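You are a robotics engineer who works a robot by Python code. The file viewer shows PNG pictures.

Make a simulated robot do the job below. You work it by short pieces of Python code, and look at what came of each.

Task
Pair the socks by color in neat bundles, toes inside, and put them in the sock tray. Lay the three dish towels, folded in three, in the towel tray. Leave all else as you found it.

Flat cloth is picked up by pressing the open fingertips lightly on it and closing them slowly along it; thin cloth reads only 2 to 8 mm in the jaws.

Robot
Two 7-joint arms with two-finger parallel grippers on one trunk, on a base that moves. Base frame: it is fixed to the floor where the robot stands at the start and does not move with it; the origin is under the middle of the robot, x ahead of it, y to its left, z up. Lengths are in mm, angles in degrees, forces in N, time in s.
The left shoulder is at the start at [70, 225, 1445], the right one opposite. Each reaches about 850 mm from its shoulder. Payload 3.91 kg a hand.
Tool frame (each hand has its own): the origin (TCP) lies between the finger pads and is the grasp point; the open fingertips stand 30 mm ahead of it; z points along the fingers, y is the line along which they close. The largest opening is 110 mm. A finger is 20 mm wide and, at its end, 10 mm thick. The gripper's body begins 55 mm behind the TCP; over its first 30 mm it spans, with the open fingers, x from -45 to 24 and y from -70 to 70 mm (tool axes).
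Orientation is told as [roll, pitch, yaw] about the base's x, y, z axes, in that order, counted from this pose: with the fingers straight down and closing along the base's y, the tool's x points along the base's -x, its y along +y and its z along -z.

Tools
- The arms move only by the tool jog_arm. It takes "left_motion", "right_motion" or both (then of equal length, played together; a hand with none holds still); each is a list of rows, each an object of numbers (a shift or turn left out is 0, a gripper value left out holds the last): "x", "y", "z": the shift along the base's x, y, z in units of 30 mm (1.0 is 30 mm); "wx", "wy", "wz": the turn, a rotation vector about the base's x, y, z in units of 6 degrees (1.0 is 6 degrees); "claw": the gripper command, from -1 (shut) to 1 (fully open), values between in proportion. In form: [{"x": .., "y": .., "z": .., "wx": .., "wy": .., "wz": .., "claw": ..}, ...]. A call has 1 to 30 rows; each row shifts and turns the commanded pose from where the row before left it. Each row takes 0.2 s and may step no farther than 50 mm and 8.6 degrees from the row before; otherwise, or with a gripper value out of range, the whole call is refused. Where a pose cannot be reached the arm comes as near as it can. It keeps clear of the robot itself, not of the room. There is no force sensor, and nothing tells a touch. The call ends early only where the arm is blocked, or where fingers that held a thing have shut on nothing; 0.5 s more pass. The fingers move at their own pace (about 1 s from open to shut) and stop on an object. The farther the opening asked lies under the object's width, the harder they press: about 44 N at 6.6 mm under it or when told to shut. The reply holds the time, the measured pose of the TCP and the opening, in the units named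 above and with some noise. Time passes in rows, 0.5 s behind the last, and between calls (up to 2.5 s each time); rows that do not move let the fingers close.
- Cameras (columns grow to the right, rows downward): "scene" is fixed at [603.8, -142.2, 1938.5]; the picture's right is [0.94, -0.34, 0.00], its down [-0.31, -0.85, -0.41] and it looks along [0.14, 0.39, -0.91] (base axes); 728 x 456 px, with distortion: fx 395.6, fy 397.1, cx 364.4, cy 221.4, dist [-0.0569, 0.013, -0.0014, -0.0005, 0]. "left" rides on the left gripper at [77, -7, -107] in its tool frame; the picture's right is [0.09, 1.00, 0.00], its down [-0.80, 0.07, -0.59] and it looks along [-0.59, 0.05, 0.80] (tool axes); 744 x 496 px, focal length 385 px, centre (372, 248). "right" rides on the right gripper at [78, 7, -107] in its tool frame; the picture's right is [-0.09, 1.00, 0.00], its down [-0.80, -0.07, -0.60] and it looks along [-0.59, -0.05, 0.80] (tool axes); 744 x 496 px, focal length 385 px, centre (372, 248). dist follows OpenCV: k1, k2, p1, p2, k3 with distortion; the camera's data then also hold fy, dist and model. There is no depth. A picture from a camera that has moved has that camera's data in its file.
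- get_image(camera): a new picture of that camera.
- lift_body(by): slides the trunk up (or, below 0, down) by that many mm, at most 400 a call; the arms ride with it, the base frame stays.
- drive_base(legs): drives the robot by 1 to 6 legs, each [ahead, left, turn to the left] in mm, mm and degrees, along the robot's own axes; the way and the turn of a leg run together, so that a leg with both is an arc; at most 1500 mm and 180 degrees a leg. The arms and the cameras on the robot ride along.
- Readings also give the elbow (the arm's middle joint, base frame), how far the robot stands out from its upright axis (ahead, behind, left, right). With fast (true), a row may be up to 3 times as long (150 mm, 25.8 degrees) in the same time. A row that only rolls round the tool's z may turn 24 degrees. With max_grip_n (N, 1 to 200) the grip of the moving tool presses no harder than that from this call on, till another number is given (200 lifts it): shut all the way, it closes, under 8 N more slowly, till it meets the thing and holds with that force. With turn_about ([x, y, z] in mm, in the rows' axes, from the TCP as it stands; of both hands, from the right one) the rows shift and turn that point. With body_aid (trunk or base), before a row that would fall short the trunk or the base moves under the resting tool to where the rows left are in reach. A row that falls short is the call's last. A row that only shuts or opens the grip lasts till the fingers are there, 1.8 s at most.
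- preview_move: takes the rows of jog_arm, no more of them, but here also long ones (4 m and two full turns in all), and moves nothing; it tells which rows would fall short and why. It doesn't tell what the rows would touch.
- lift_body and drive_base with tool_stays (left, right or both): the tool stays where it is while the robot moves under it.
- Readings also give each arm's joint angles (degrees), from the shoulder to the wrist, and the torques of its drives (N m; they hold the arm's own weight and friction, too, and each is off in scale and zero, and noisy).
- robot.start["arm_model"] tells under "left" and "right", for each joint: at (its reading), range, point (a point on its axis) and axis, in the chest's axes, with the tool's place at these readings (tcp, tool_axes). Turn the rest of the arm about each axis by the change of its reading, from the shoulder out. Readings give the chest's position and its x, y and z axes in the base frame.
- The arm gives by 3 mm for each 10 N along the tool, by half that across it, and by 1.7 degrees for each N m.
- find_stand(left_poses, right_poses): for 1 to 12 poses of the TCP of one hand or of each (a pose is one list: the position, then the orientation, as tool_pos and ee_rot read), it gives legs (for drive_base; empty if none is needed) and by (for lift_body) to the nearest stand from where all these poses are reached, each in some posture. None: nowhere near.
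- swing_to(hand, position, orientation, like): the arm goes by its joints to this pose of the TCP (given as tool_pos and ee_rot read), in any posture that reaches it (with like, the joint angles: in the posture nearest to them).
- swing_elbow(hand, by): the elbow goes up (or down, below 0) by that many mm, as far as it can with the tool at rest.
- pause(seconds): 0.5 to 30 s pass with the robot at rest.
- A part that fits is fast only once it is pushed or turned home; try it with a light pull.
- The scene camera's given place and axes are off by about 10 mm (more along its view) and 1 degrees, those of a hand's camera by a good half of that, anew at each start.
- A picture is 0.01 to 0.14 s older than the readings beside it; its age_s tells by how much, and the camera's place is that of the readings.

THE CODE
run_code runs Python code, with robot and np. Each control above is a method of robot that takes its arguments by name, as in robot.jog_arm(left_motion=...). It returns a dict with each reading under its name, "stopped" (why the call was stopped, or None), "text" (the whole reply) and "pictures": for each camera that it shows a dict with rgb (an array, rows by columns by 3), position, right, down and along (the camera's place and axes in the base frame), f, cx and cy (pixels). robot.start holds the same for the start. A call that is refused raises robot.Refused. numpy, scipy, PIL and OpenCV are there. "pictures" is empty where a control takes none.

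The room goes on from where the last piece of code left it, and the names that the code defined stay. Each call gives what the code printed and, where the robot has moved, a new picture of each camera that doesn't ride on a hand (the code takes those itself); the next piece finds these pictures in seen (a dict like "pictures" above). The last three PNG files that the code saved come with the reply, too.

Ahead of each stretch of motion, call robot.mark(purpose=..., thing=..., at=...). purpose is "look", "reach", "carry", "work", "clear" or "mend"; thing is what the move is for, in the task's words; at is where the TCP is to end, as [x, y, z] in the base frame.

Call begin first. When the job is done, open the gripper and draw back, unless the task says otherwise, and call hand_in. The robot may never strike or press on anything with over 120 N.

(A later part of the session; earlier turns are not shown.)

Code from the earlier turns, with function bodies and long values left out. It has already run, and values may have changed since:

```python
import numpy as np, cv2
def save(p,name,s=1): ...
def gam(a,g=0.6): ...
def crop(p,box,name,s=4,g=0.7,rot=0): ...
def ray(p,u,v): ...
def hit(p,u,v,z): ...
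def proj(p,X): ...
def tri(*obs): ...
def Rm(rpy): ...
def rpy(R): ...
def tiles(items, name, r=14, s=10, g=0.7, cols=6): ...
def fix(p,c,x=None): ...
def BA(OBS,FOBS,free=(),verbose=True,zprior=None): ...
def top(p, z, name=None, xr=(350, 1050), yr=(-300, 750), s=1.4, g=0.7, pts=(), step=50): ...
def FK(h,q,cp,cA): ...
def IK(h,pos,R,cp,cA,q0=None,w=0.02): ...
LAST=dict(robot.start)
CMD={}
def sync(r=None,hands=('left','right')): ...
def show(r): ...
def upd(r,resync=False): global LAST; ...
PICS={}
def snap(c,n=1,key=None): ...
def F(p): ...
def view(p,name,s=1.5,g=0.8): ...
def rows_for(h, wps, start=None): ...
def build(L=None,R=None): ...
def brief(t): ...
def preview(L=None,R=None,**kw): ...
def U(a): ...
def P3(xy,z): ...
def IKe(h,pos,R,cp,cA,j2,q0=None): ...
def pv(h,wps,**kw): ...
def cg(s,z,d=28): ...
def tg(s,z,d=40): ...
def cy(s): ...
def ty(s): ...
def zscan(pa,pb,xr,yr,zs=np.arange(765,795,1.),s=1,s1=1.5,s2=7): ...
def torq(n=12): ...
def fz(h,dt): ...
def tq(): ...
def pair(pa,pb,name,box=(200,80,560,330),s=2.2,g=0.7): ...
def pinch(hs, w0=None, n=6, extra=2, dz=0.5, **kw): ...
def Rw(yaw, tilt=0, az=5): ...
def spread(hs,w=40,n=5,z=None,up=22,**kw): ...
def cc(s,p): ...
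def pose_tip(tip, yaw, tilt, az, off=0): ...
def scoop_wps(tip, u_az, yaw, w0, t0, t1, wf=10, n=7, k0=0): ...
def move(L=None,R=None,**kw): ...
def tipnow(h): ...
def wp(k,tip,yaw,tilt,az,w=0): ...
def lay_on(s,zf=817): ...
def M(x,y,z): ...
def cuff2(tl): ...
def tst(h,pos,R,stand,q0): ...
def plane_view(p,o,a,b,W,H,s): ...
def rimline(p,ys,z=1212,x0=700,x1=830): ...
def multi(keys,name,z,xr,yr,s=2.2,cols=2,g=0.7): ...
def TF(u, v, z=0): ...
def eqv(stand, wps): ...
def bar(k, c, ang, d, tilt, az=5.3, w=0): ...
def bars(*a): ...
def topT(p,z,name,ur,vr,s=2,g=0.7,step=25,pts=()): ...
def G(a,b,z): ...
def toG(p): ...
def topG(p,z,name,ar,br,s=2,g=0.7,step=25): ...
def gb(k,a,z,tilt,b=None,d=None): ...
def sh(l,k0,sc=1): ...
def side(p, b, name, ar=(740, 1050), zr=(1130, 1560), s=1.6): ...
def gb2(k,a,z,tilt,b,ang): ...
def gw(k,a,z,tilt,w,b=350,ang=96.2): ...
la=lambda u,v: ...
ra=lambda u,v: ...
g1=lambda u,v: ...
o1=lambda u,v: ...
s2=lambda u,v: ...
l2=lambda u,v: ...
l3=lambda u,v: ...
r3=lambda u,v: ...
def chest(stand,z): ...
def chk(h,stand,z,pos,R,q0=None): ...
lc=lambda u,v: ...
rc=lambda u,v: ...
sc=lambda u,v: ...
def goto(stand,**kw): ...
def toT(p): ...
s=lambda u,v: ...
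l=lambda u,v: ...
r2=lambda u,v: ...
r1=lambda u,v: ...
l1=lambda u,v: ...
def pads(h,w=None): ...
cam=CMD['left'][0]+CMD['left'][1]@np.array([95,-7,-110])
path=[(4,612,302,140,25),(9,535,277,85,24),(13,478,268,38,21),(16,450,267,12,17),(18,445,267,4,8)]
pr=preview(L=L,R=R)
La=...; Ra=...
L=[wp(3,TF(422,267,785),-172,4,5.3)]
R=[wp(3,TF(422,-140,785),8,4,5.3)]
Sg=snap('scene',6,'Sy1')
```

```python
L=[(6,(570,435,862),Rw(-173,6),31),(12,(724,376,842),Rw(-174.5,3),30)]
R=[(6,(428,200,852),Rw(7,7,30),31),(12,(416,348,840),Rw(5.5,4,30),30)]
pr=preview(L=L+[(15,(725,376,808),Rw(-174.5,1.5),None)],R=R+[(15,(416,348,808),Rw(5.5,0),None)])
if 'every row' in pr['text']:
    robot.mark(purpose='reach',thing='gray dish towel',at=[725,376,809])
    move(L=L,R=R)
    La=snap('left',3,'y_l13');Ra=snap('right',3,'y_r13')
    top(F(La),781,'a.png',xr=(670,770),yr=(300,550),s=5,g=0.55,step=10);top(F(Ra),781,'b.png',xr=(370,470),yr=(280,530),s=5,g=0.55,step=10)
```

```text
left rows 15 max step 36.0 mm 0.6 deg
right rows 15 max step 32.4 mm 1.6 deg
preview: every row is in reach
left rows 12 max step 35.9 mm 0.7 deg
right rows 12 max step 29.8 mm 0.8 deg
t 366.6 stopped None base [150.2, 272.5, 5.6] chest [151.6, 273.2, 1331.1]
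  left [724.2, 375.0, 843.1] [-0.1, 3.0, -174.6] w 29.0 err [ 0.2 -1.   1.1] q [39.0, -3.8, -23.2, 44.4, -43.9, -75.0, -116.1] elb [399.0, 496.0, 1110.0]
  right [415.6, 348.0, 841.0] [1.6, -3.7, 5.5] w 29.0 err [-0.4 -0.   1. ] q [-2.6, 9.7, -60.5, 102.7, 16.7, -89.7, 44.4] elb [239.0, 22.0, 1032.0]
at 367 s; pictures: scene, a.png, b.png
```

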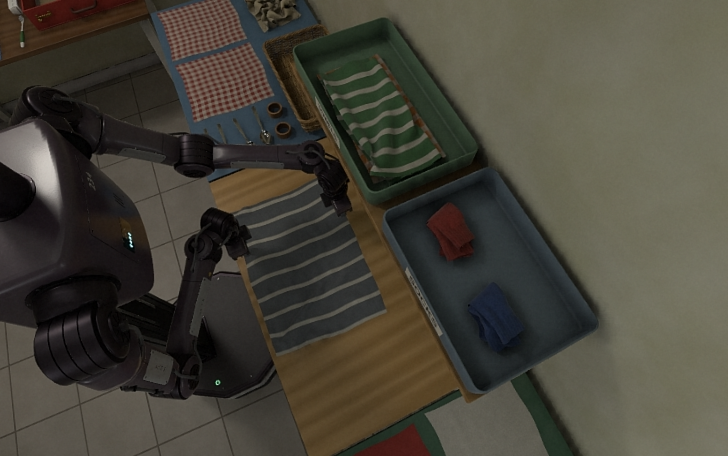

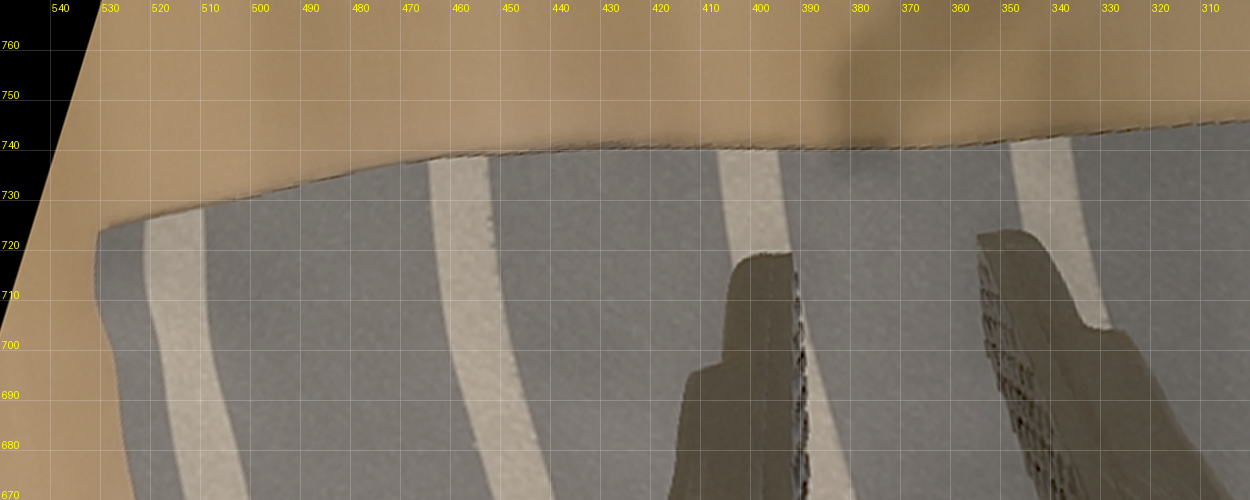

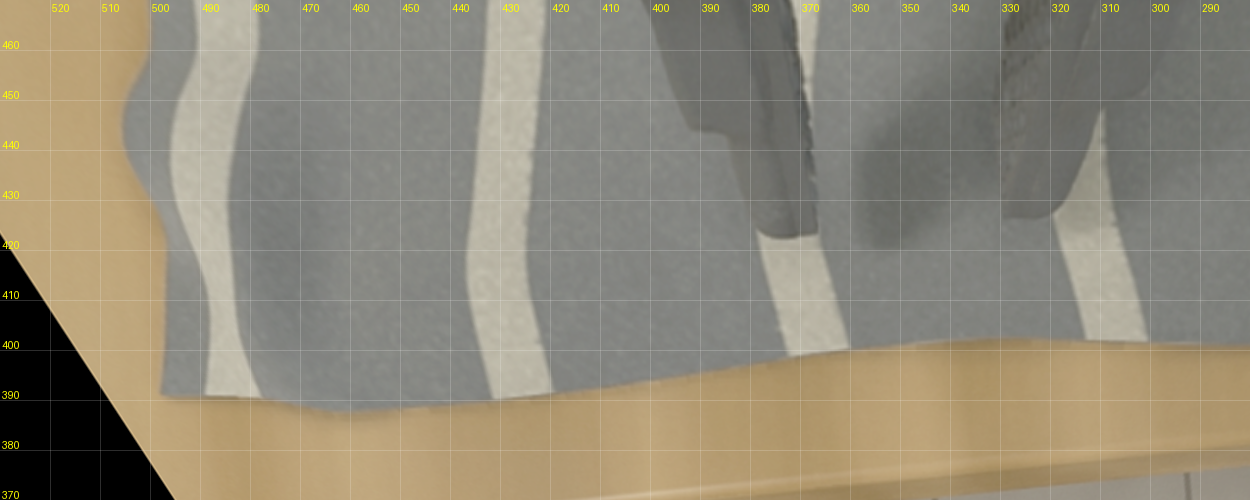

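```python
L=[(2,(725,377.5,817),Rw(-174.5,1.5),30),(4,(725,377.5,807.7),None,30)]
R=[(2,(416.5,348,817),Rw(5.5,0),30),(4,(416.5,348,807.7),None,30)]
move(L=L,R=R)
ok=all(LAST[h+'_tool_pos'][2]-CMD[h][0][2]>1.8 for h in('left','right'));print(ok)
if ok: pinch({'left':(0,0),'right':(0,0)},n=5,dz=0.3)
La=snap('left',2,'y_l15');Ra=snap('right',2,'y_r15');pair(La,Ra,'b.png',box=(180,80,580,330),s=2.2,g=0.55)
print(np.linalg.norm(tipnow('left')-tipnow('right')))
topG(F(snap('scene',6,'Sy2')),1170,'a.png',(750,1050),(120,600),s=2.2)
```

```text
left rows 4 max step 12.8 mm 0.8 deg
right rows 4 max step 11.9 mm 2.2 deg
t 367.7 stopped None base [150.2, 272.5, 5.6] chest [150.3, 273.1, 1331.4]
  left [725.2, 377.0, 811.4] [-0.1, 1.9, -174.6] w 29.0 err [ 0.2 -0.5  3.7] q [42.4, -4.8, -26.6, 33.6, -38.2, -67.9, -120.5] elb [412.0, 490.0, 1124.0]
  right [416.1, 347.9, 811.4] [0.0, -0.2, 5.5] w 29.0 err [-0.4 -0.1  3.7] q [-4.1, 5.9, -56.5, 95.7, 15.2, -88.3, 41.7] elb [230.0, 41.0, 1031.0]
True
t 370.9 stopped None base [150.2, 272.5, 5.6] chest [151.1, 272.9, 1331.1]
  left [725.9, 376.6, 811.4] [0.0, 1.6, -174.6] w 0.0 err [ 0.9 -0.9  3.4] q [42.8, -5.0, -26.3, 33.0, -38.4, -68.0, -120.6] elb [413.0, 490.0, 1125.0]
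  right [416.9, 348.5, 811.5] [-0.2, -0.1, 5.3] w 1.2 err [0.4 0.5 3.5] q [-3.9, 5.7, -56.6, 95.5, 15.3, -88.6, 41.8] elb [231.0, 42.0, 1031.0]
310.6925273150297
at 371 s; pictures: scene, b.png, a.png
```

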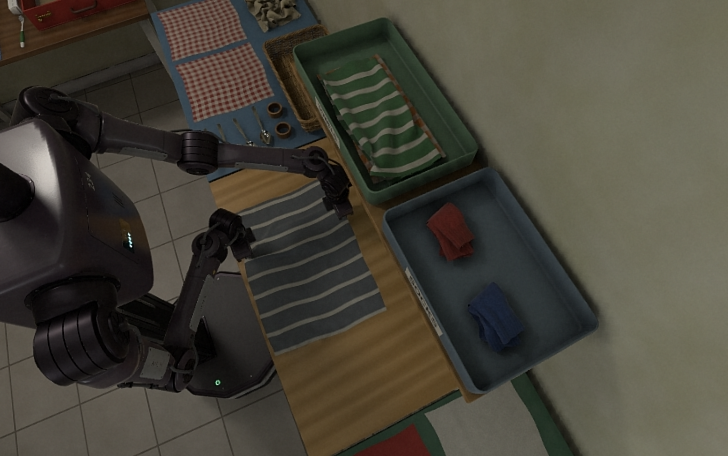

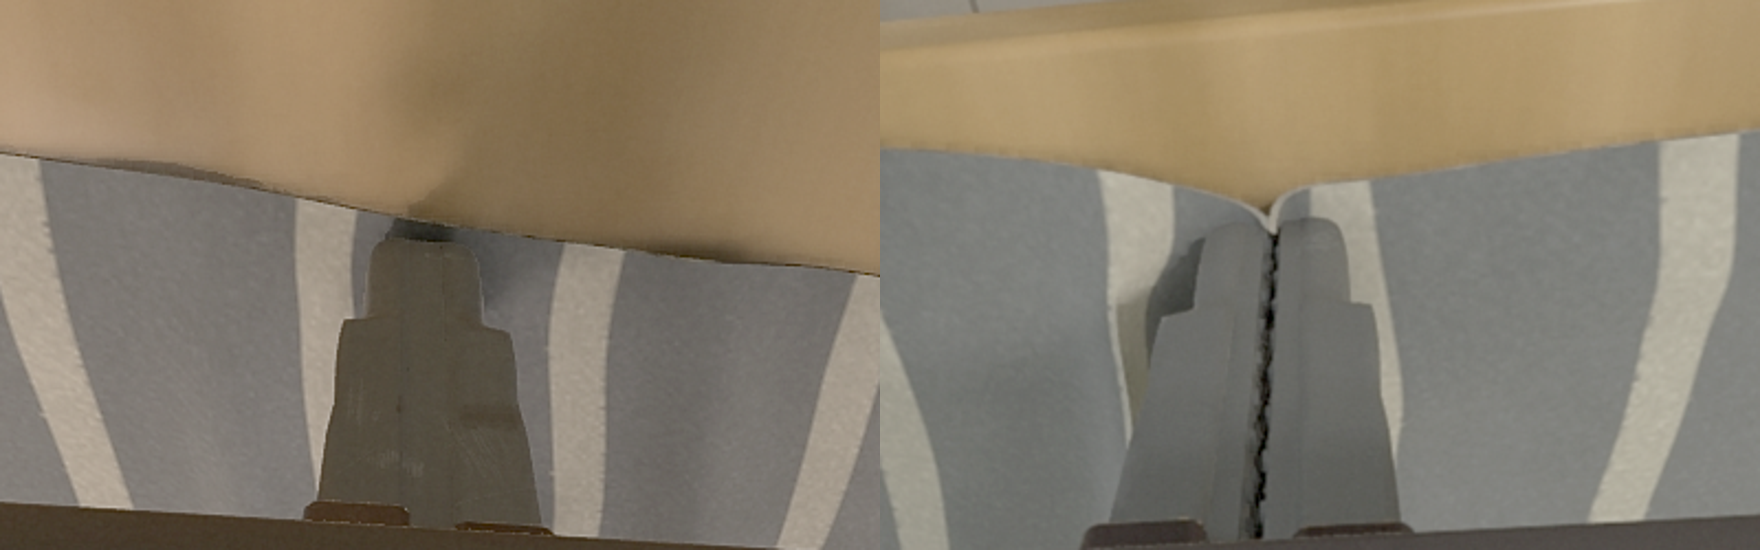

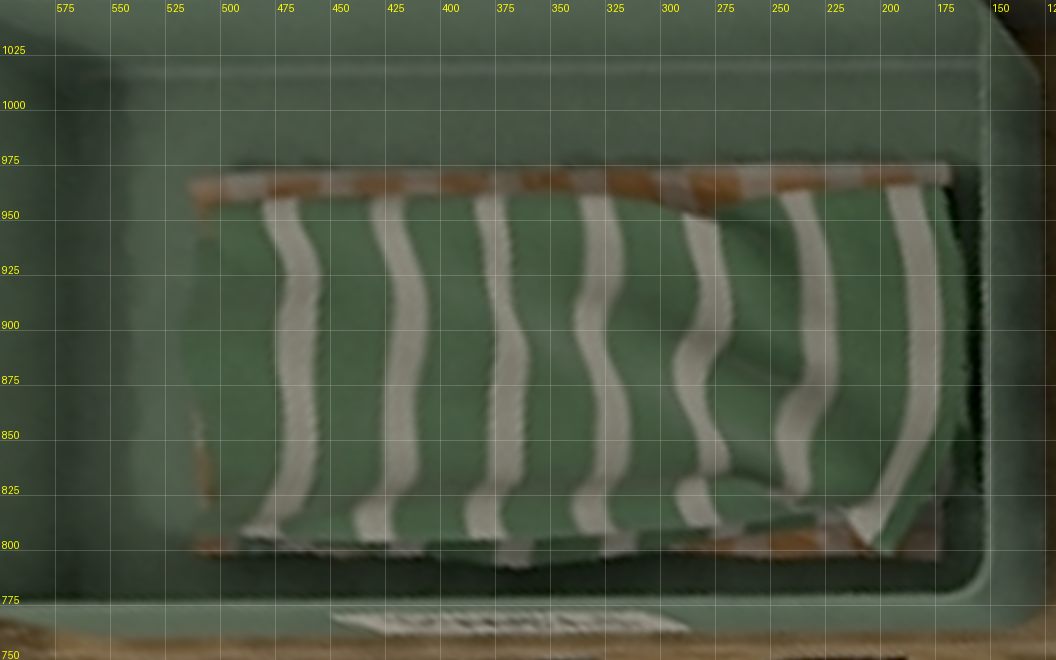

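```python
fl=F(La);l=lambda u,v:(fl,180+u/2.2-.5,80+v/2.2-.5)
a,b=hit(*l(297,250),781),hit(*l(555,300),781);print(a.round(1),b.round(1))
yl=float(a[1]-6-22+b[1]+48-16)/2;print(yl)
robot.mark(purpose='mend',thing='gray dish towel',at=[725,yl,808])
move(L=[(1,(725,377.5,818),None,6),(3,(724.5,yl+0.6,820),Rw(-174.5,0.5),38),(4,(724.5,yl+0.6,817),None,38),(6,(724.5,yl+0.6,806),None,38)])
La=snap('left',2,'y_l16')
pinch({'left':(0,0)},n=7,dz=0.3)
Lb=snap('left',2,'y_l17');pair(La,Lb,'b.png',box=(180,80,580,330),s=2.2,g=0.55)
```

```text
[730.8 401.1 781. ] [729.2 350.7 781. ]
377.9158346808525
left rows 6 max step 10.0 mm 0.5 deg
t 372.4 stopped None base [150.2, 272.5, 5.6] chest [150.2, 273.2, 1330.8]
  left [725.4, 377.8, 811.3] [0.1, 0.6, -174.7] w 38.0 err [ 0.9 -0.7  5.3] q [43.4, -5.7, -24.9, 31.4, -37.4, -68.7, -122.5] elb [415.0, 487.0, 1127.0]
  right [416.3, 348.6, 811.6] [-0.2, -0.1, 5.3] w 1.2 err [-0.2  0.6  3.6] q [-3.8, 5.7, -56.7, 95.5, 15.4, -88.6, 41.9] elb [232.0, 42.0, 1031.0]
t 375.4 stopped None base [150.2, 272.5, 5.6] chest [150.5, 272.9, 1330.6]
  left [726.4, 376.9, 811.3] [0.1, 0.7, -174.8] w 2.0 err [ 1.9 -1.6  5. ] q [43.5, -5.7, -25.0, 31.2, -37.4, -68.5, -122.6] elb [416.0, 487.0, 1127.0]
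  right [416.5, 348.5, 811.6] [-0.1, 0.0, 5.3] w 1.2 err [0.  0.5 3.6] q [-3.9, 5.7, -56.6, 95.5, 15.3, -88.7, 41.8] elb [231.0, 42.0, 1030.0]
at 375 s; pictures: scene, b.png
```

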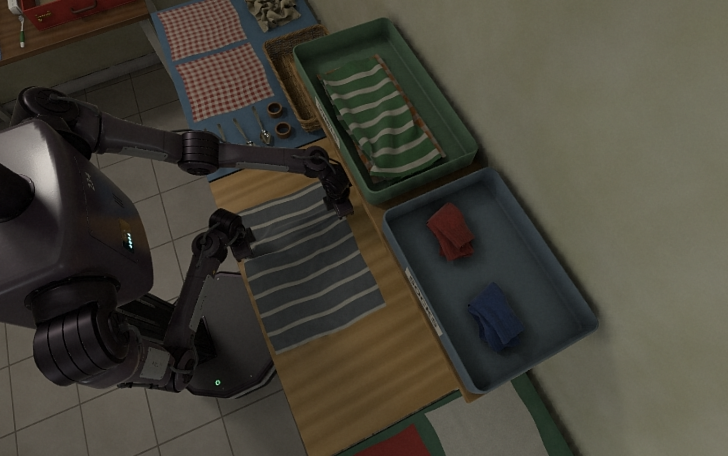

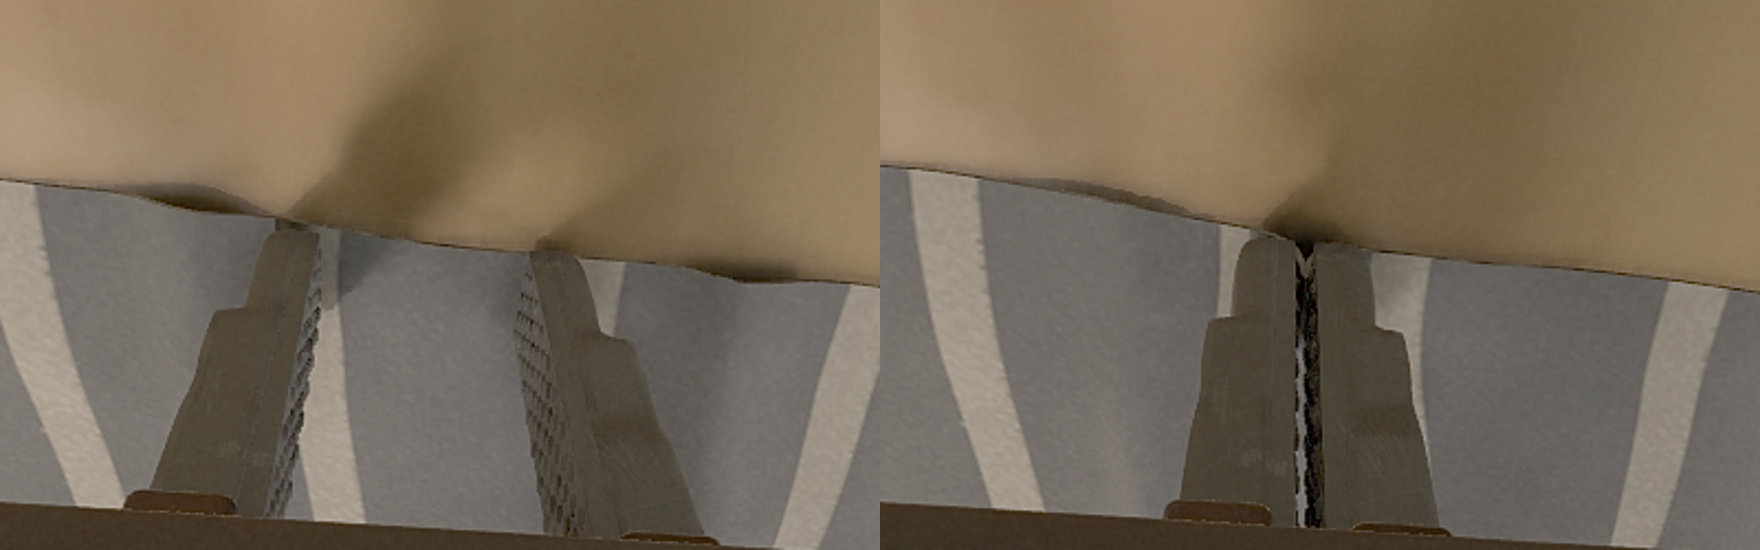

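```python
DD=311;BC=350
for t,z2,z3,dy in((5,885,945,-10),(9,880,935,-20),(12,870,925,-30)):
    B=bars((3,(560,357,815),12,DD,5),(8,(552,358+dy/2,z2),38,DD,14+t),(13,(556,362+dy,z3),69,DD,22+t),(18,TF(576,160,1005),95.3,DD,28+t/2))
    pr=preview(**B)
    if 'every row' in pr['text']: break
if 'every row' in pr['text']:
    robot.mark(purpose='work',thing='gray dish towel',at=list(B['L'][-1][1]))
    r=move(**B)
    if not r['stopped']:
        upd(robot.lift_body(by=112),True)
    Sg=snap('scene',3);La=snap('left',1,'y_l18');Ra=snap('right',1,'y_r18')
    pair(La,Ra,'a.png',box=(100,0,644,380),s=1.6,g=0.6);crop(Sg,(170,70,400,300),'b.png',4.5,0.55)
```

```text
left rows 18 max step 21.8 mm 6.7 deg
right rows 18 max step 22.6 mm 6.6 deg
preview: every row is in reach
left rows 18 max step 21.8 mm 6.7 deg
right rows 18 max step 22.6 mm 6.6 deg
t 380.1 stopped None base [150.2, 272.5, 5.6] chest [150.2, 272.9, 1330.7]
  left [532.5, 512.1, 1032.2] [30.2, 0.4, -84.9] w 2.0 err [ 0.8 -0.6  1.4] q [-19.3, -0.7, 1.2, 138.7, -23.5, -88.9, -68.5] elb [115.0, 492.0, 1041.0]
  right [560.8, 203.8, 1032.4] [-30.5, -0.2, 95.1] w 1.2 err [0.4 0.7 1.6] q [-4.3, 23.4, -30.2, 134.9, -6.8, -93.9, -45.1] elb [247.0, -54.0, 1051.0]
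t 382.1 stopped None base [150.2, 272.5, 5.6] chest [150.4, 272.8, 1442.4]
  left [532.3, 512.5, 1143.6] [30.2, 0.4, -84.9] w 2.0 err [0. 0. 0.] q [-19.4, -1.0, 1.6, 138.7, -24.1, -88.8, -68.3] elb [115.0, 491.0, 1153.0]
  right [561.3, 203.4, 1143.8] [-30.5, -0.2, 95.0] w 1.2 err [0. 0. 0.] q [-4.3, 23.5, -30.2, 134.9, -6.4, -93.9, -45.4] elb [247.0, -54.0, 1163.0]
at 383 s; pictures: scene, a.png, b.png
```

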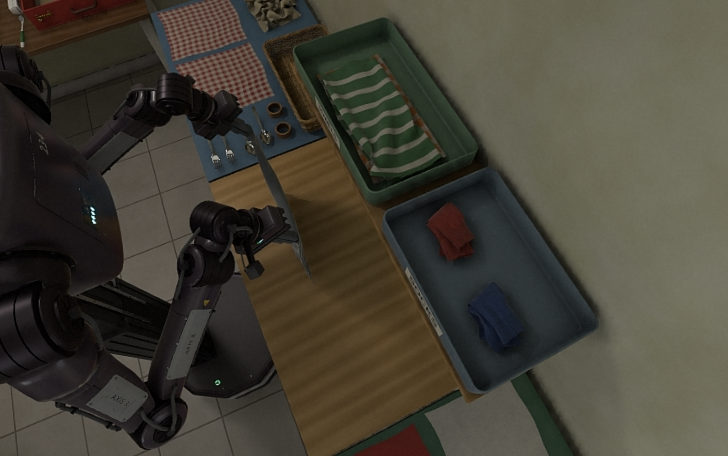

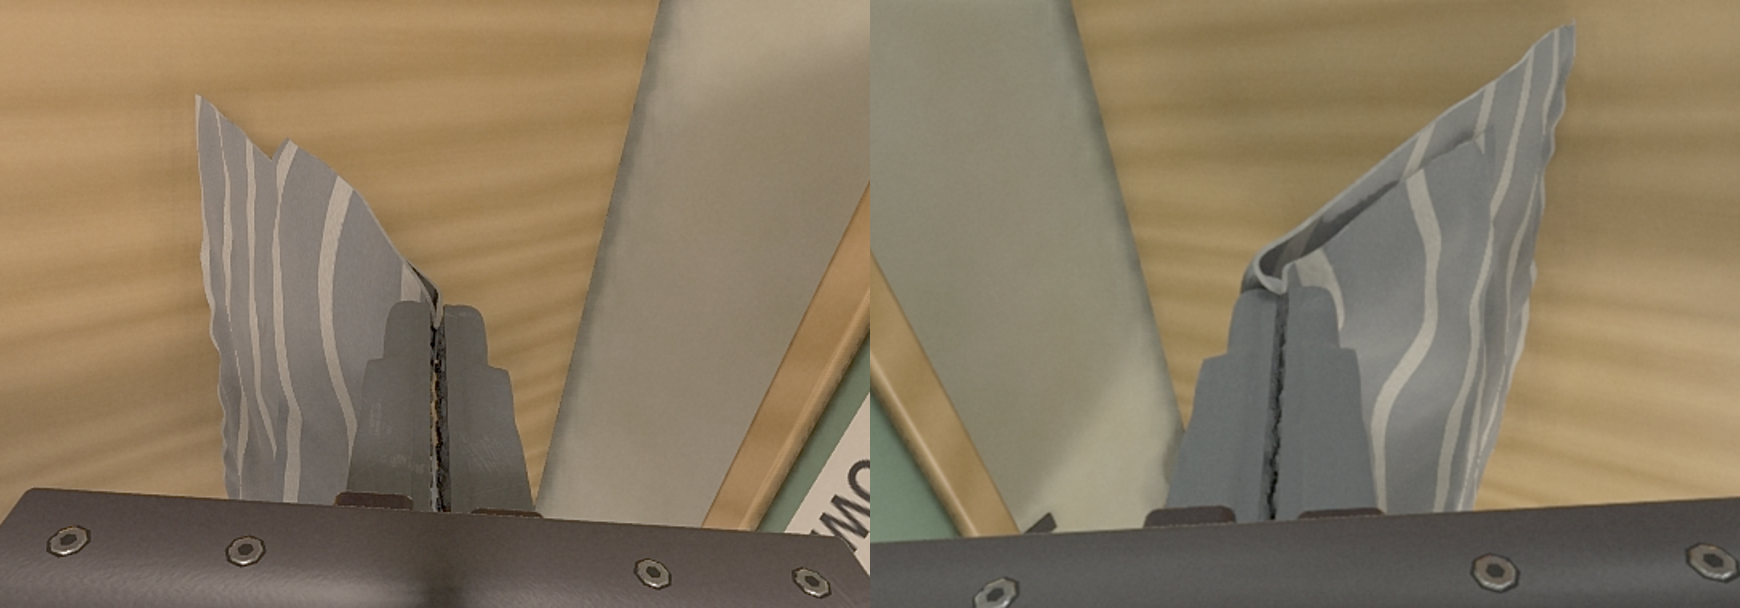

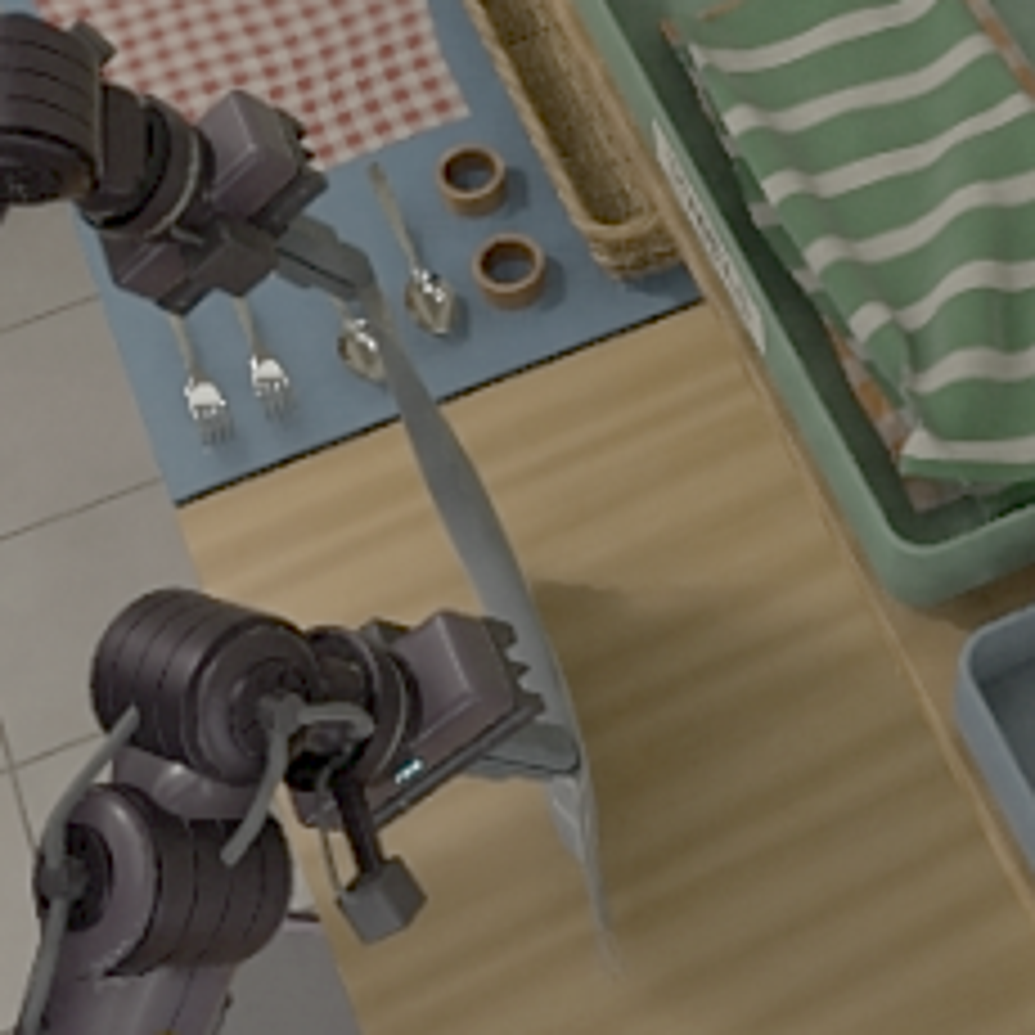

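```python
BC=347
up=[gb(5,670,1195,38,320),gb(9,712,1325,51,340),gb(13,726,1464,66),gb(16,740,1551,75),gb(21,801,1546,72)]
B=bars(*sh(up,0,1.25))
pr=preview(**B)
if 'every row' in pr['text']:
    robot.mark(purpose='carry',thing='gray dish towel',at=list(B['L'][-1][1]))
    r=move(**B)
    La=snap('left',1,'y_l19');Ra=snap('right',1,'y_r19');Sg=snap('scene',4,'Sy3')
    pair(La,Ra,'a.png',box=(0,0,744,496),s=1.2,g=0.6);crop(Sg,(280,10,490,220),'b.png',5,0.55)
```

```text
left rows 26 max step 28.8 mm 3.2 deg
right rows 26 max step 28.8 mm 3.2 deg
preview: every row is in reach
left rows 26 max step 28.8 mm 3.2 deg
right rows 26 max step 28.8 mm 3.2 deg
t 390.1 stopped None base [150.2, 272.5, 5.6] chest [154.1, 273.9, 1443.1]
  left [723.0, 570.8, 1555.6] [72.3, -0.3, -84.6] w 2.0 err [ 0.3 -0.9  0.3] q [51.2, -3.7, 6.4, 116.4, -9.9, -94.8, -87.2] elb [441.0, 510.0, 1271.0]
  right [751.1, 262.3, 1555.5] [-72.0, 0.5, 95.3] w 1.2 err [-0.4  0.3  0.2] q [60.0, 4.5, -25.5, 110.0, -13.4, -97.4, -51.3] elb [508.0, 67.0, 1309.0]
at 391 s; pictures: scene, a.png, b.png
```

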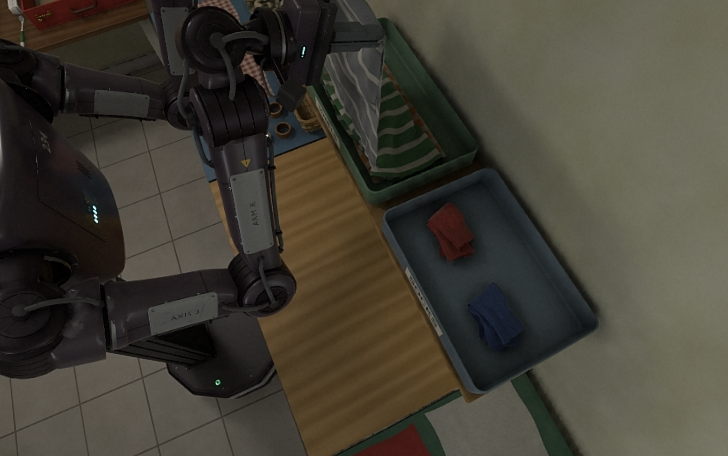

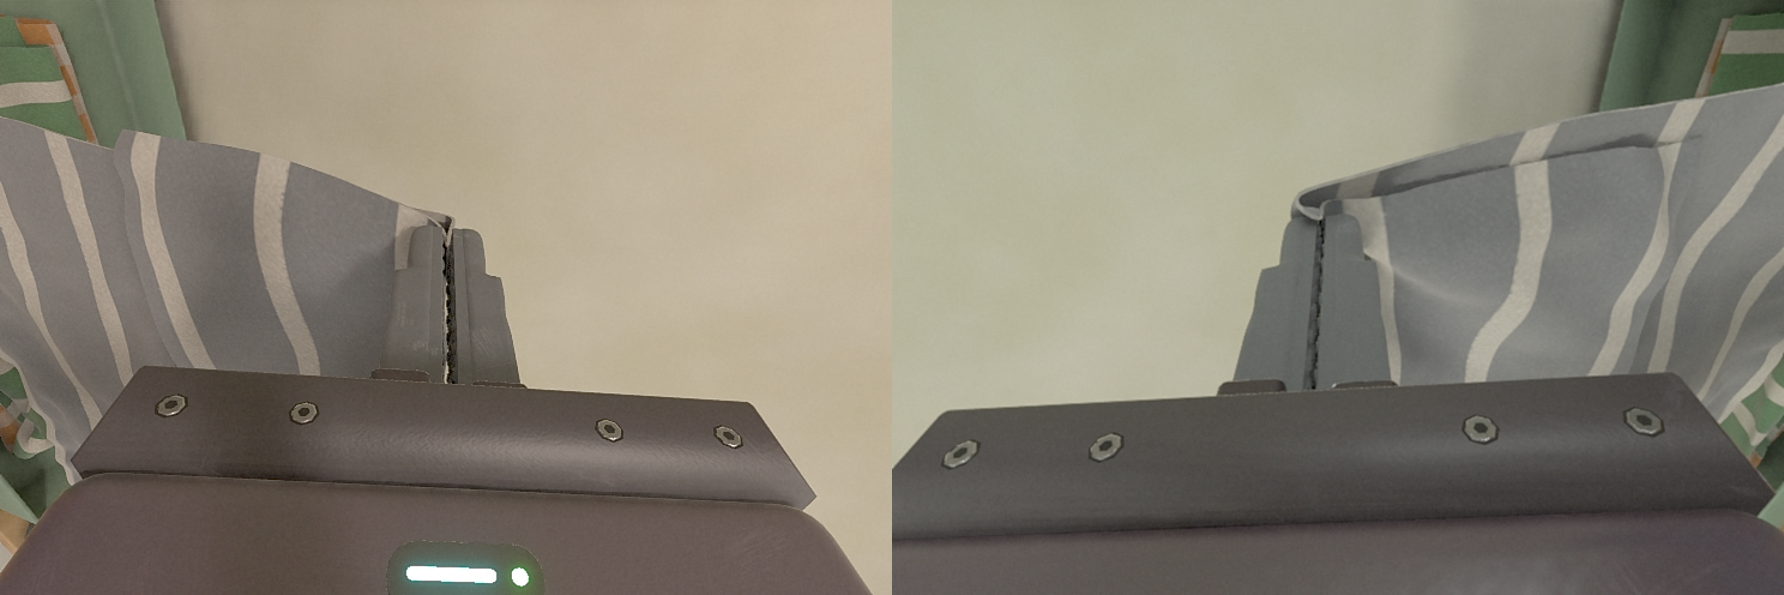

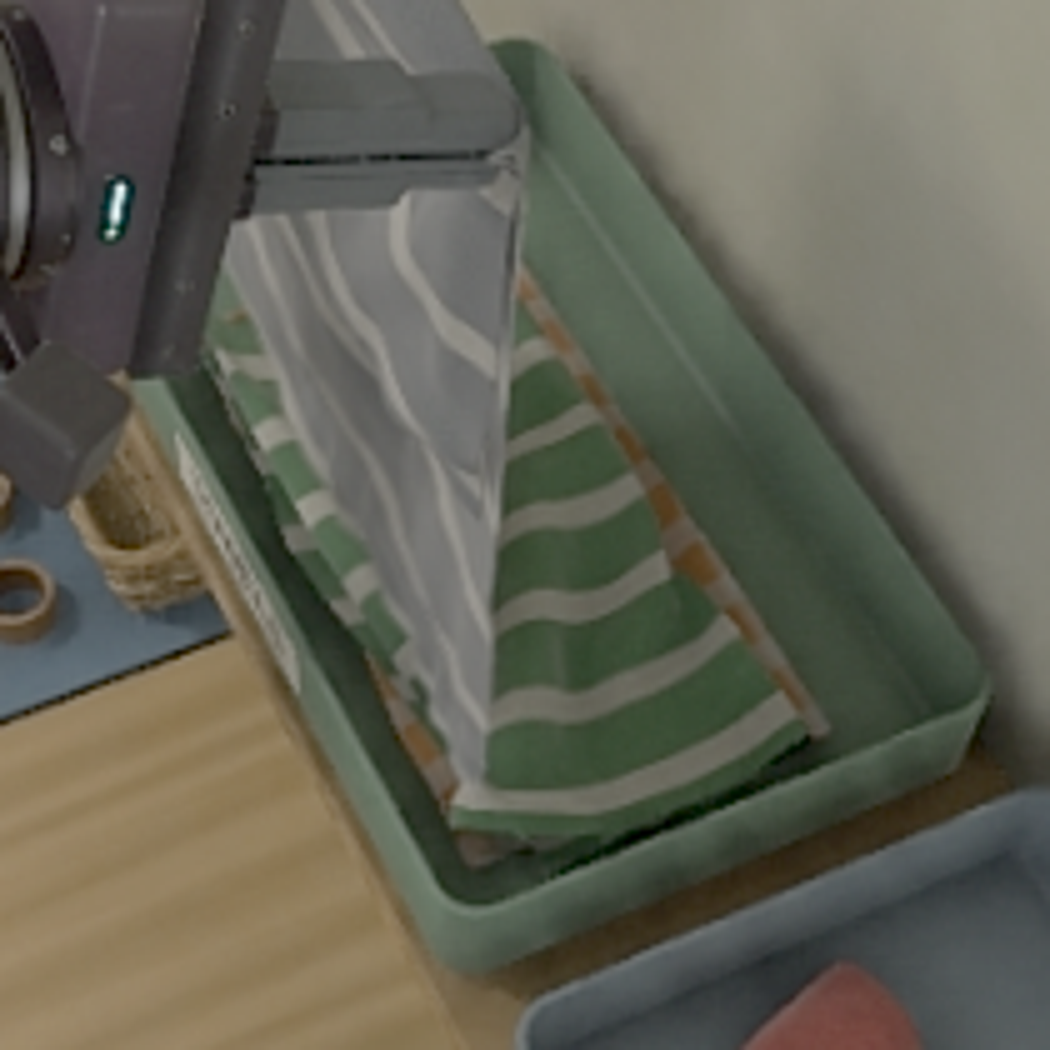

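```python
Sg=snap('scene',4,'Sy3');topG(F(Sg),1226,'a.png',(740,1000),(120,600),s=2.4,g=0.55)
fl,fr=F(snap('left',3,'y_l19')),F(snap('right',3,'y_r19'));fo=F(PICS['y_l19'])
multi(['y_l19','y_r19'],'b.png',1226,(700,1000),(200,650),s=1.8,cols=2,g=0.55)
```

```text
at 391 s; pictures: a.png, b.png
```

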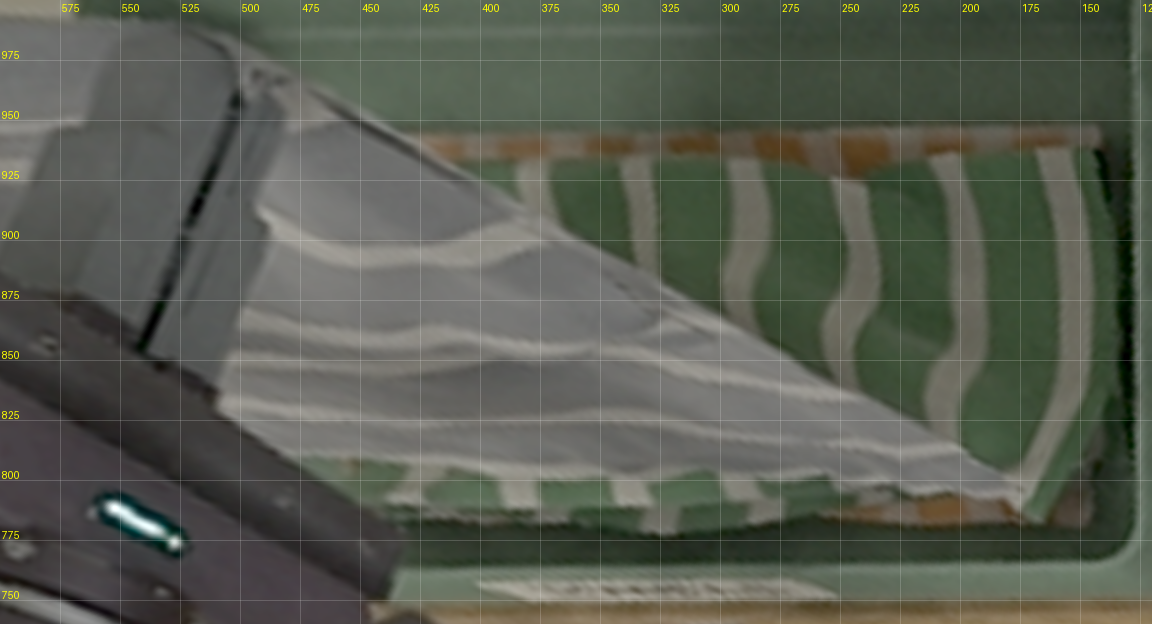

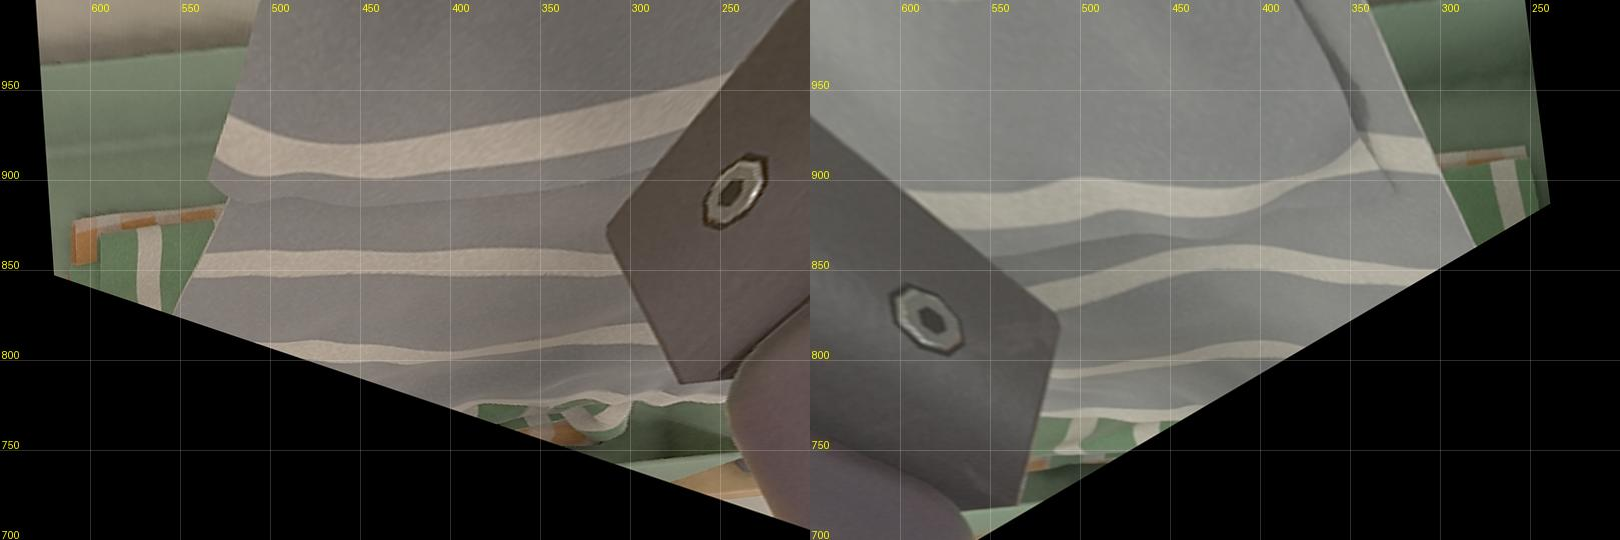

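```python
Z3=1171;BC=349
lay1=[gb(3,815,1505,69),gb(6,846,1484,66),gb(9,888,1445,62),gb(16,970,Z3+184,55)]
B=bars(*lay1)
pr=preview(**B)
if 'every row' in pr['text']:
    r=move(**B)
    La=snap('left',2,'y_l20');Ra=snap('right',2,'y_r20');Sg=snap('scene',4,'Sy4')
    pair(La,Ra,'c.png',box=(0,0,744,496),s=1.2,g=0.6);topG(F(Sg),1174,'a.png',(750,1050),(120,600),s=2.2,g=0.55);topG(F(La),1174,'b.png',(750,1050),(120,600),s=2.2,g=0.55)
```

```text
left rows 16 max step 20.3 mm 1.4 deg
right rows 16 max step 20.3 mm 1.4 deg
preview: every row is in reach
left rows 16 max step 20.3 mm 1.4 deg
right rows 16 max step 20.3 mm 1.4 deg
t 394.9 stopped None base [150.2, 272.5, 5.6] chest [155.3, 274.2, 1443.1]
  left [893.4, 589.6, 1372.2] [55.4, -0.4, -84.6] w 2.0 err [-1.4 -0.1 -0. ] q [51.6, 2.0, 2.5, 77.4, -9.2, -73.3, -83.4] elb [440.0, 539.0, 1273.0]
  right [922.0, 279.8, 1372.6] [-55.0, 0.2, 95.6] w 1.2 err [-1.5 -0.2  0.4] q [59.8, 2.1, -26.5, 70.6, -13.1, -73.3, -51.2] elb [507.0, 80.0, 1308.0]
at 396 s; pictures: scene, c.png, a.png, b.png
```

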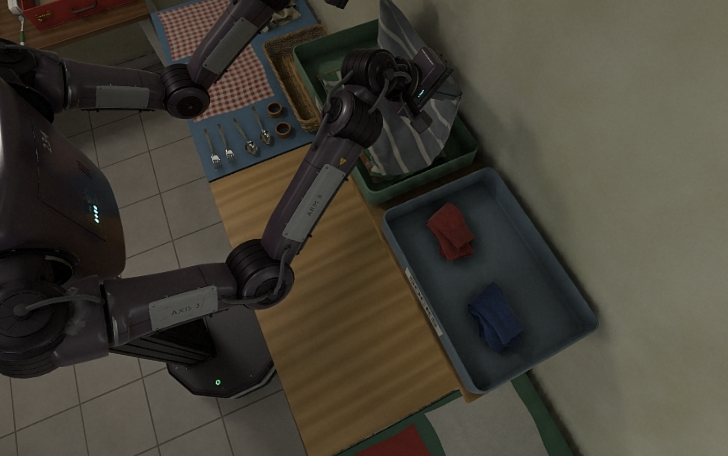

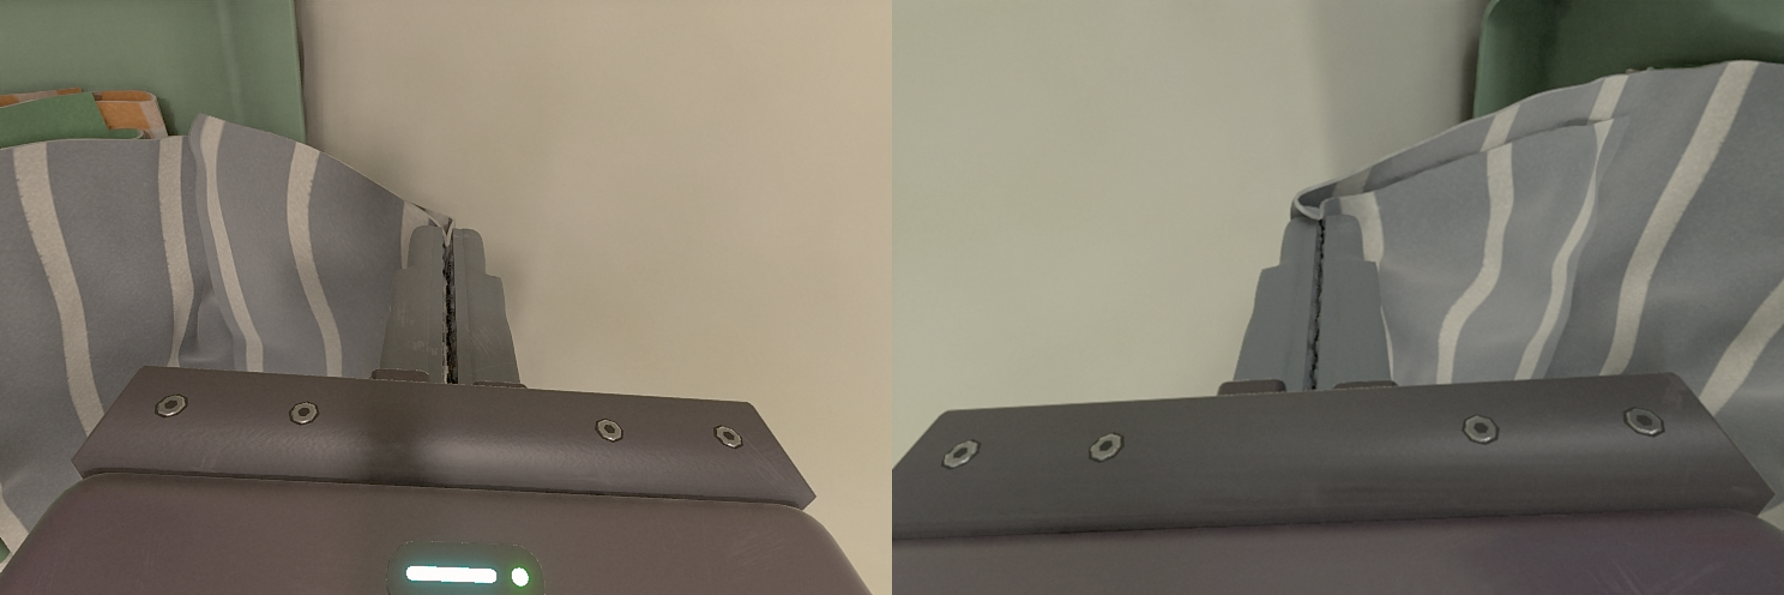

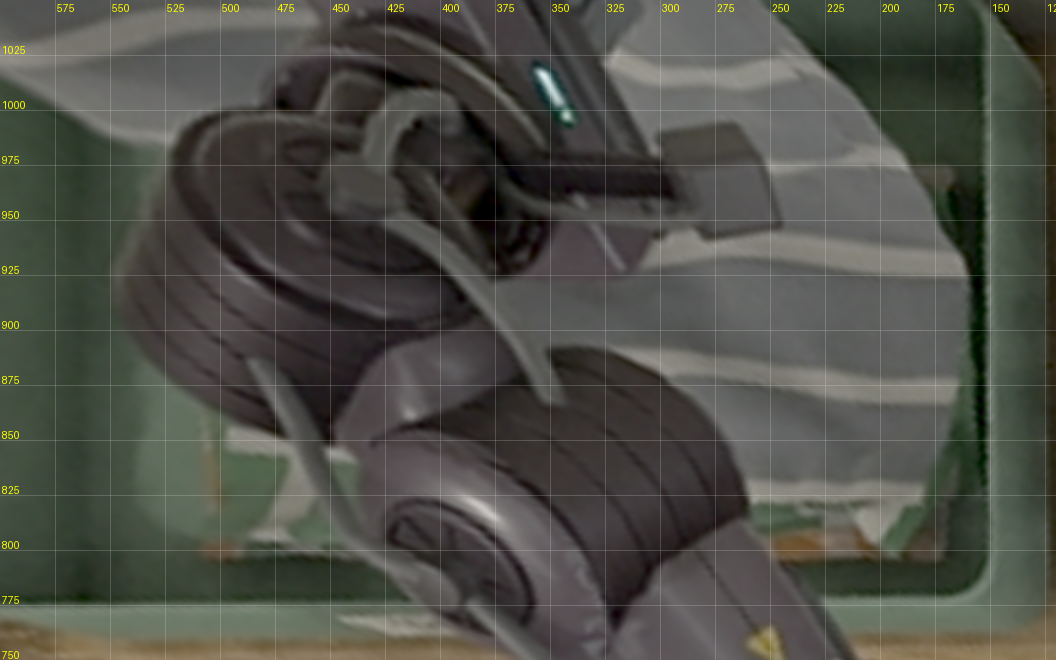

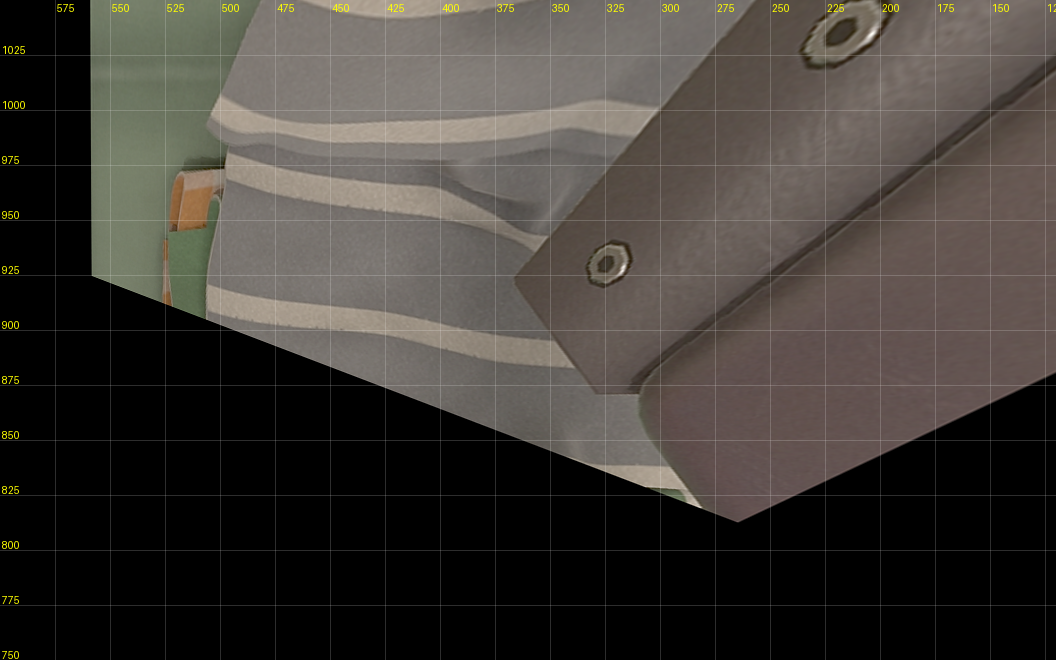

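```python
lay2=[gb2(3,978,Z3+163,53,346,94),gb2(6,955,Z3+134,47,345,93.3),gb2(12,887,Z3+70,30,344,92.7),gb2(16,847,Z3+33,20,344,92.5),gb2(19,829,Z3+17,17,344,92.5)]
B=bars(*lay2)
pr=preview(**B)
if 'every row' in pr['text']:
    robot.mark(purpose='work',thing='gray dish towel',at=list(B['L'][-1][1]))
    r=move(**B)
    La=snap('left',2,'y_l21');Ra=snap('right',2,'y_r21');Sg=snap('scene',3,'Sy5')
    pair(La,Ra,'a.png',box=(0,0,744,400),s=1.2,g=0.6);crop(Sg,(280,20,490,220),'b.png',5,0.55)
```

```text
left rows 19 max step 14.6 mm 3.0 deg
right rows 19 max step 14.9 mm 3.0 deg
preview: every row is in reach
left rows 19 max step 14.6 mm 3.0 deg
right rows 19 max step 14.9 mm 3.0 deg
t 400.1 stopped None base [150.2, 272.5, 5.6] chest [154.4, 274.3, 1442.2]
  left [777.7, 572.8, 1217.0] [17.3, 0.8, -87.1] w 2.0 err [-0.5 -0.8  0.3] q [40.4, -1.0, 4.9, 82.0, -10.9, -104.9, -86.4] elb [404.0, 520.0, 1227.0]
  right [790.7, 262.9, 1217.2] [-17.2, -0.9, 93.2] w 1.2 err [-1.  -0.   0.5] q [40.7, -10.2, -9.2, 79.9, -20.9, -105.5, -54.7] elb [440.0, 132.0, 1232.0]
at 400 s; pictures: scene, a.png, b.png
```

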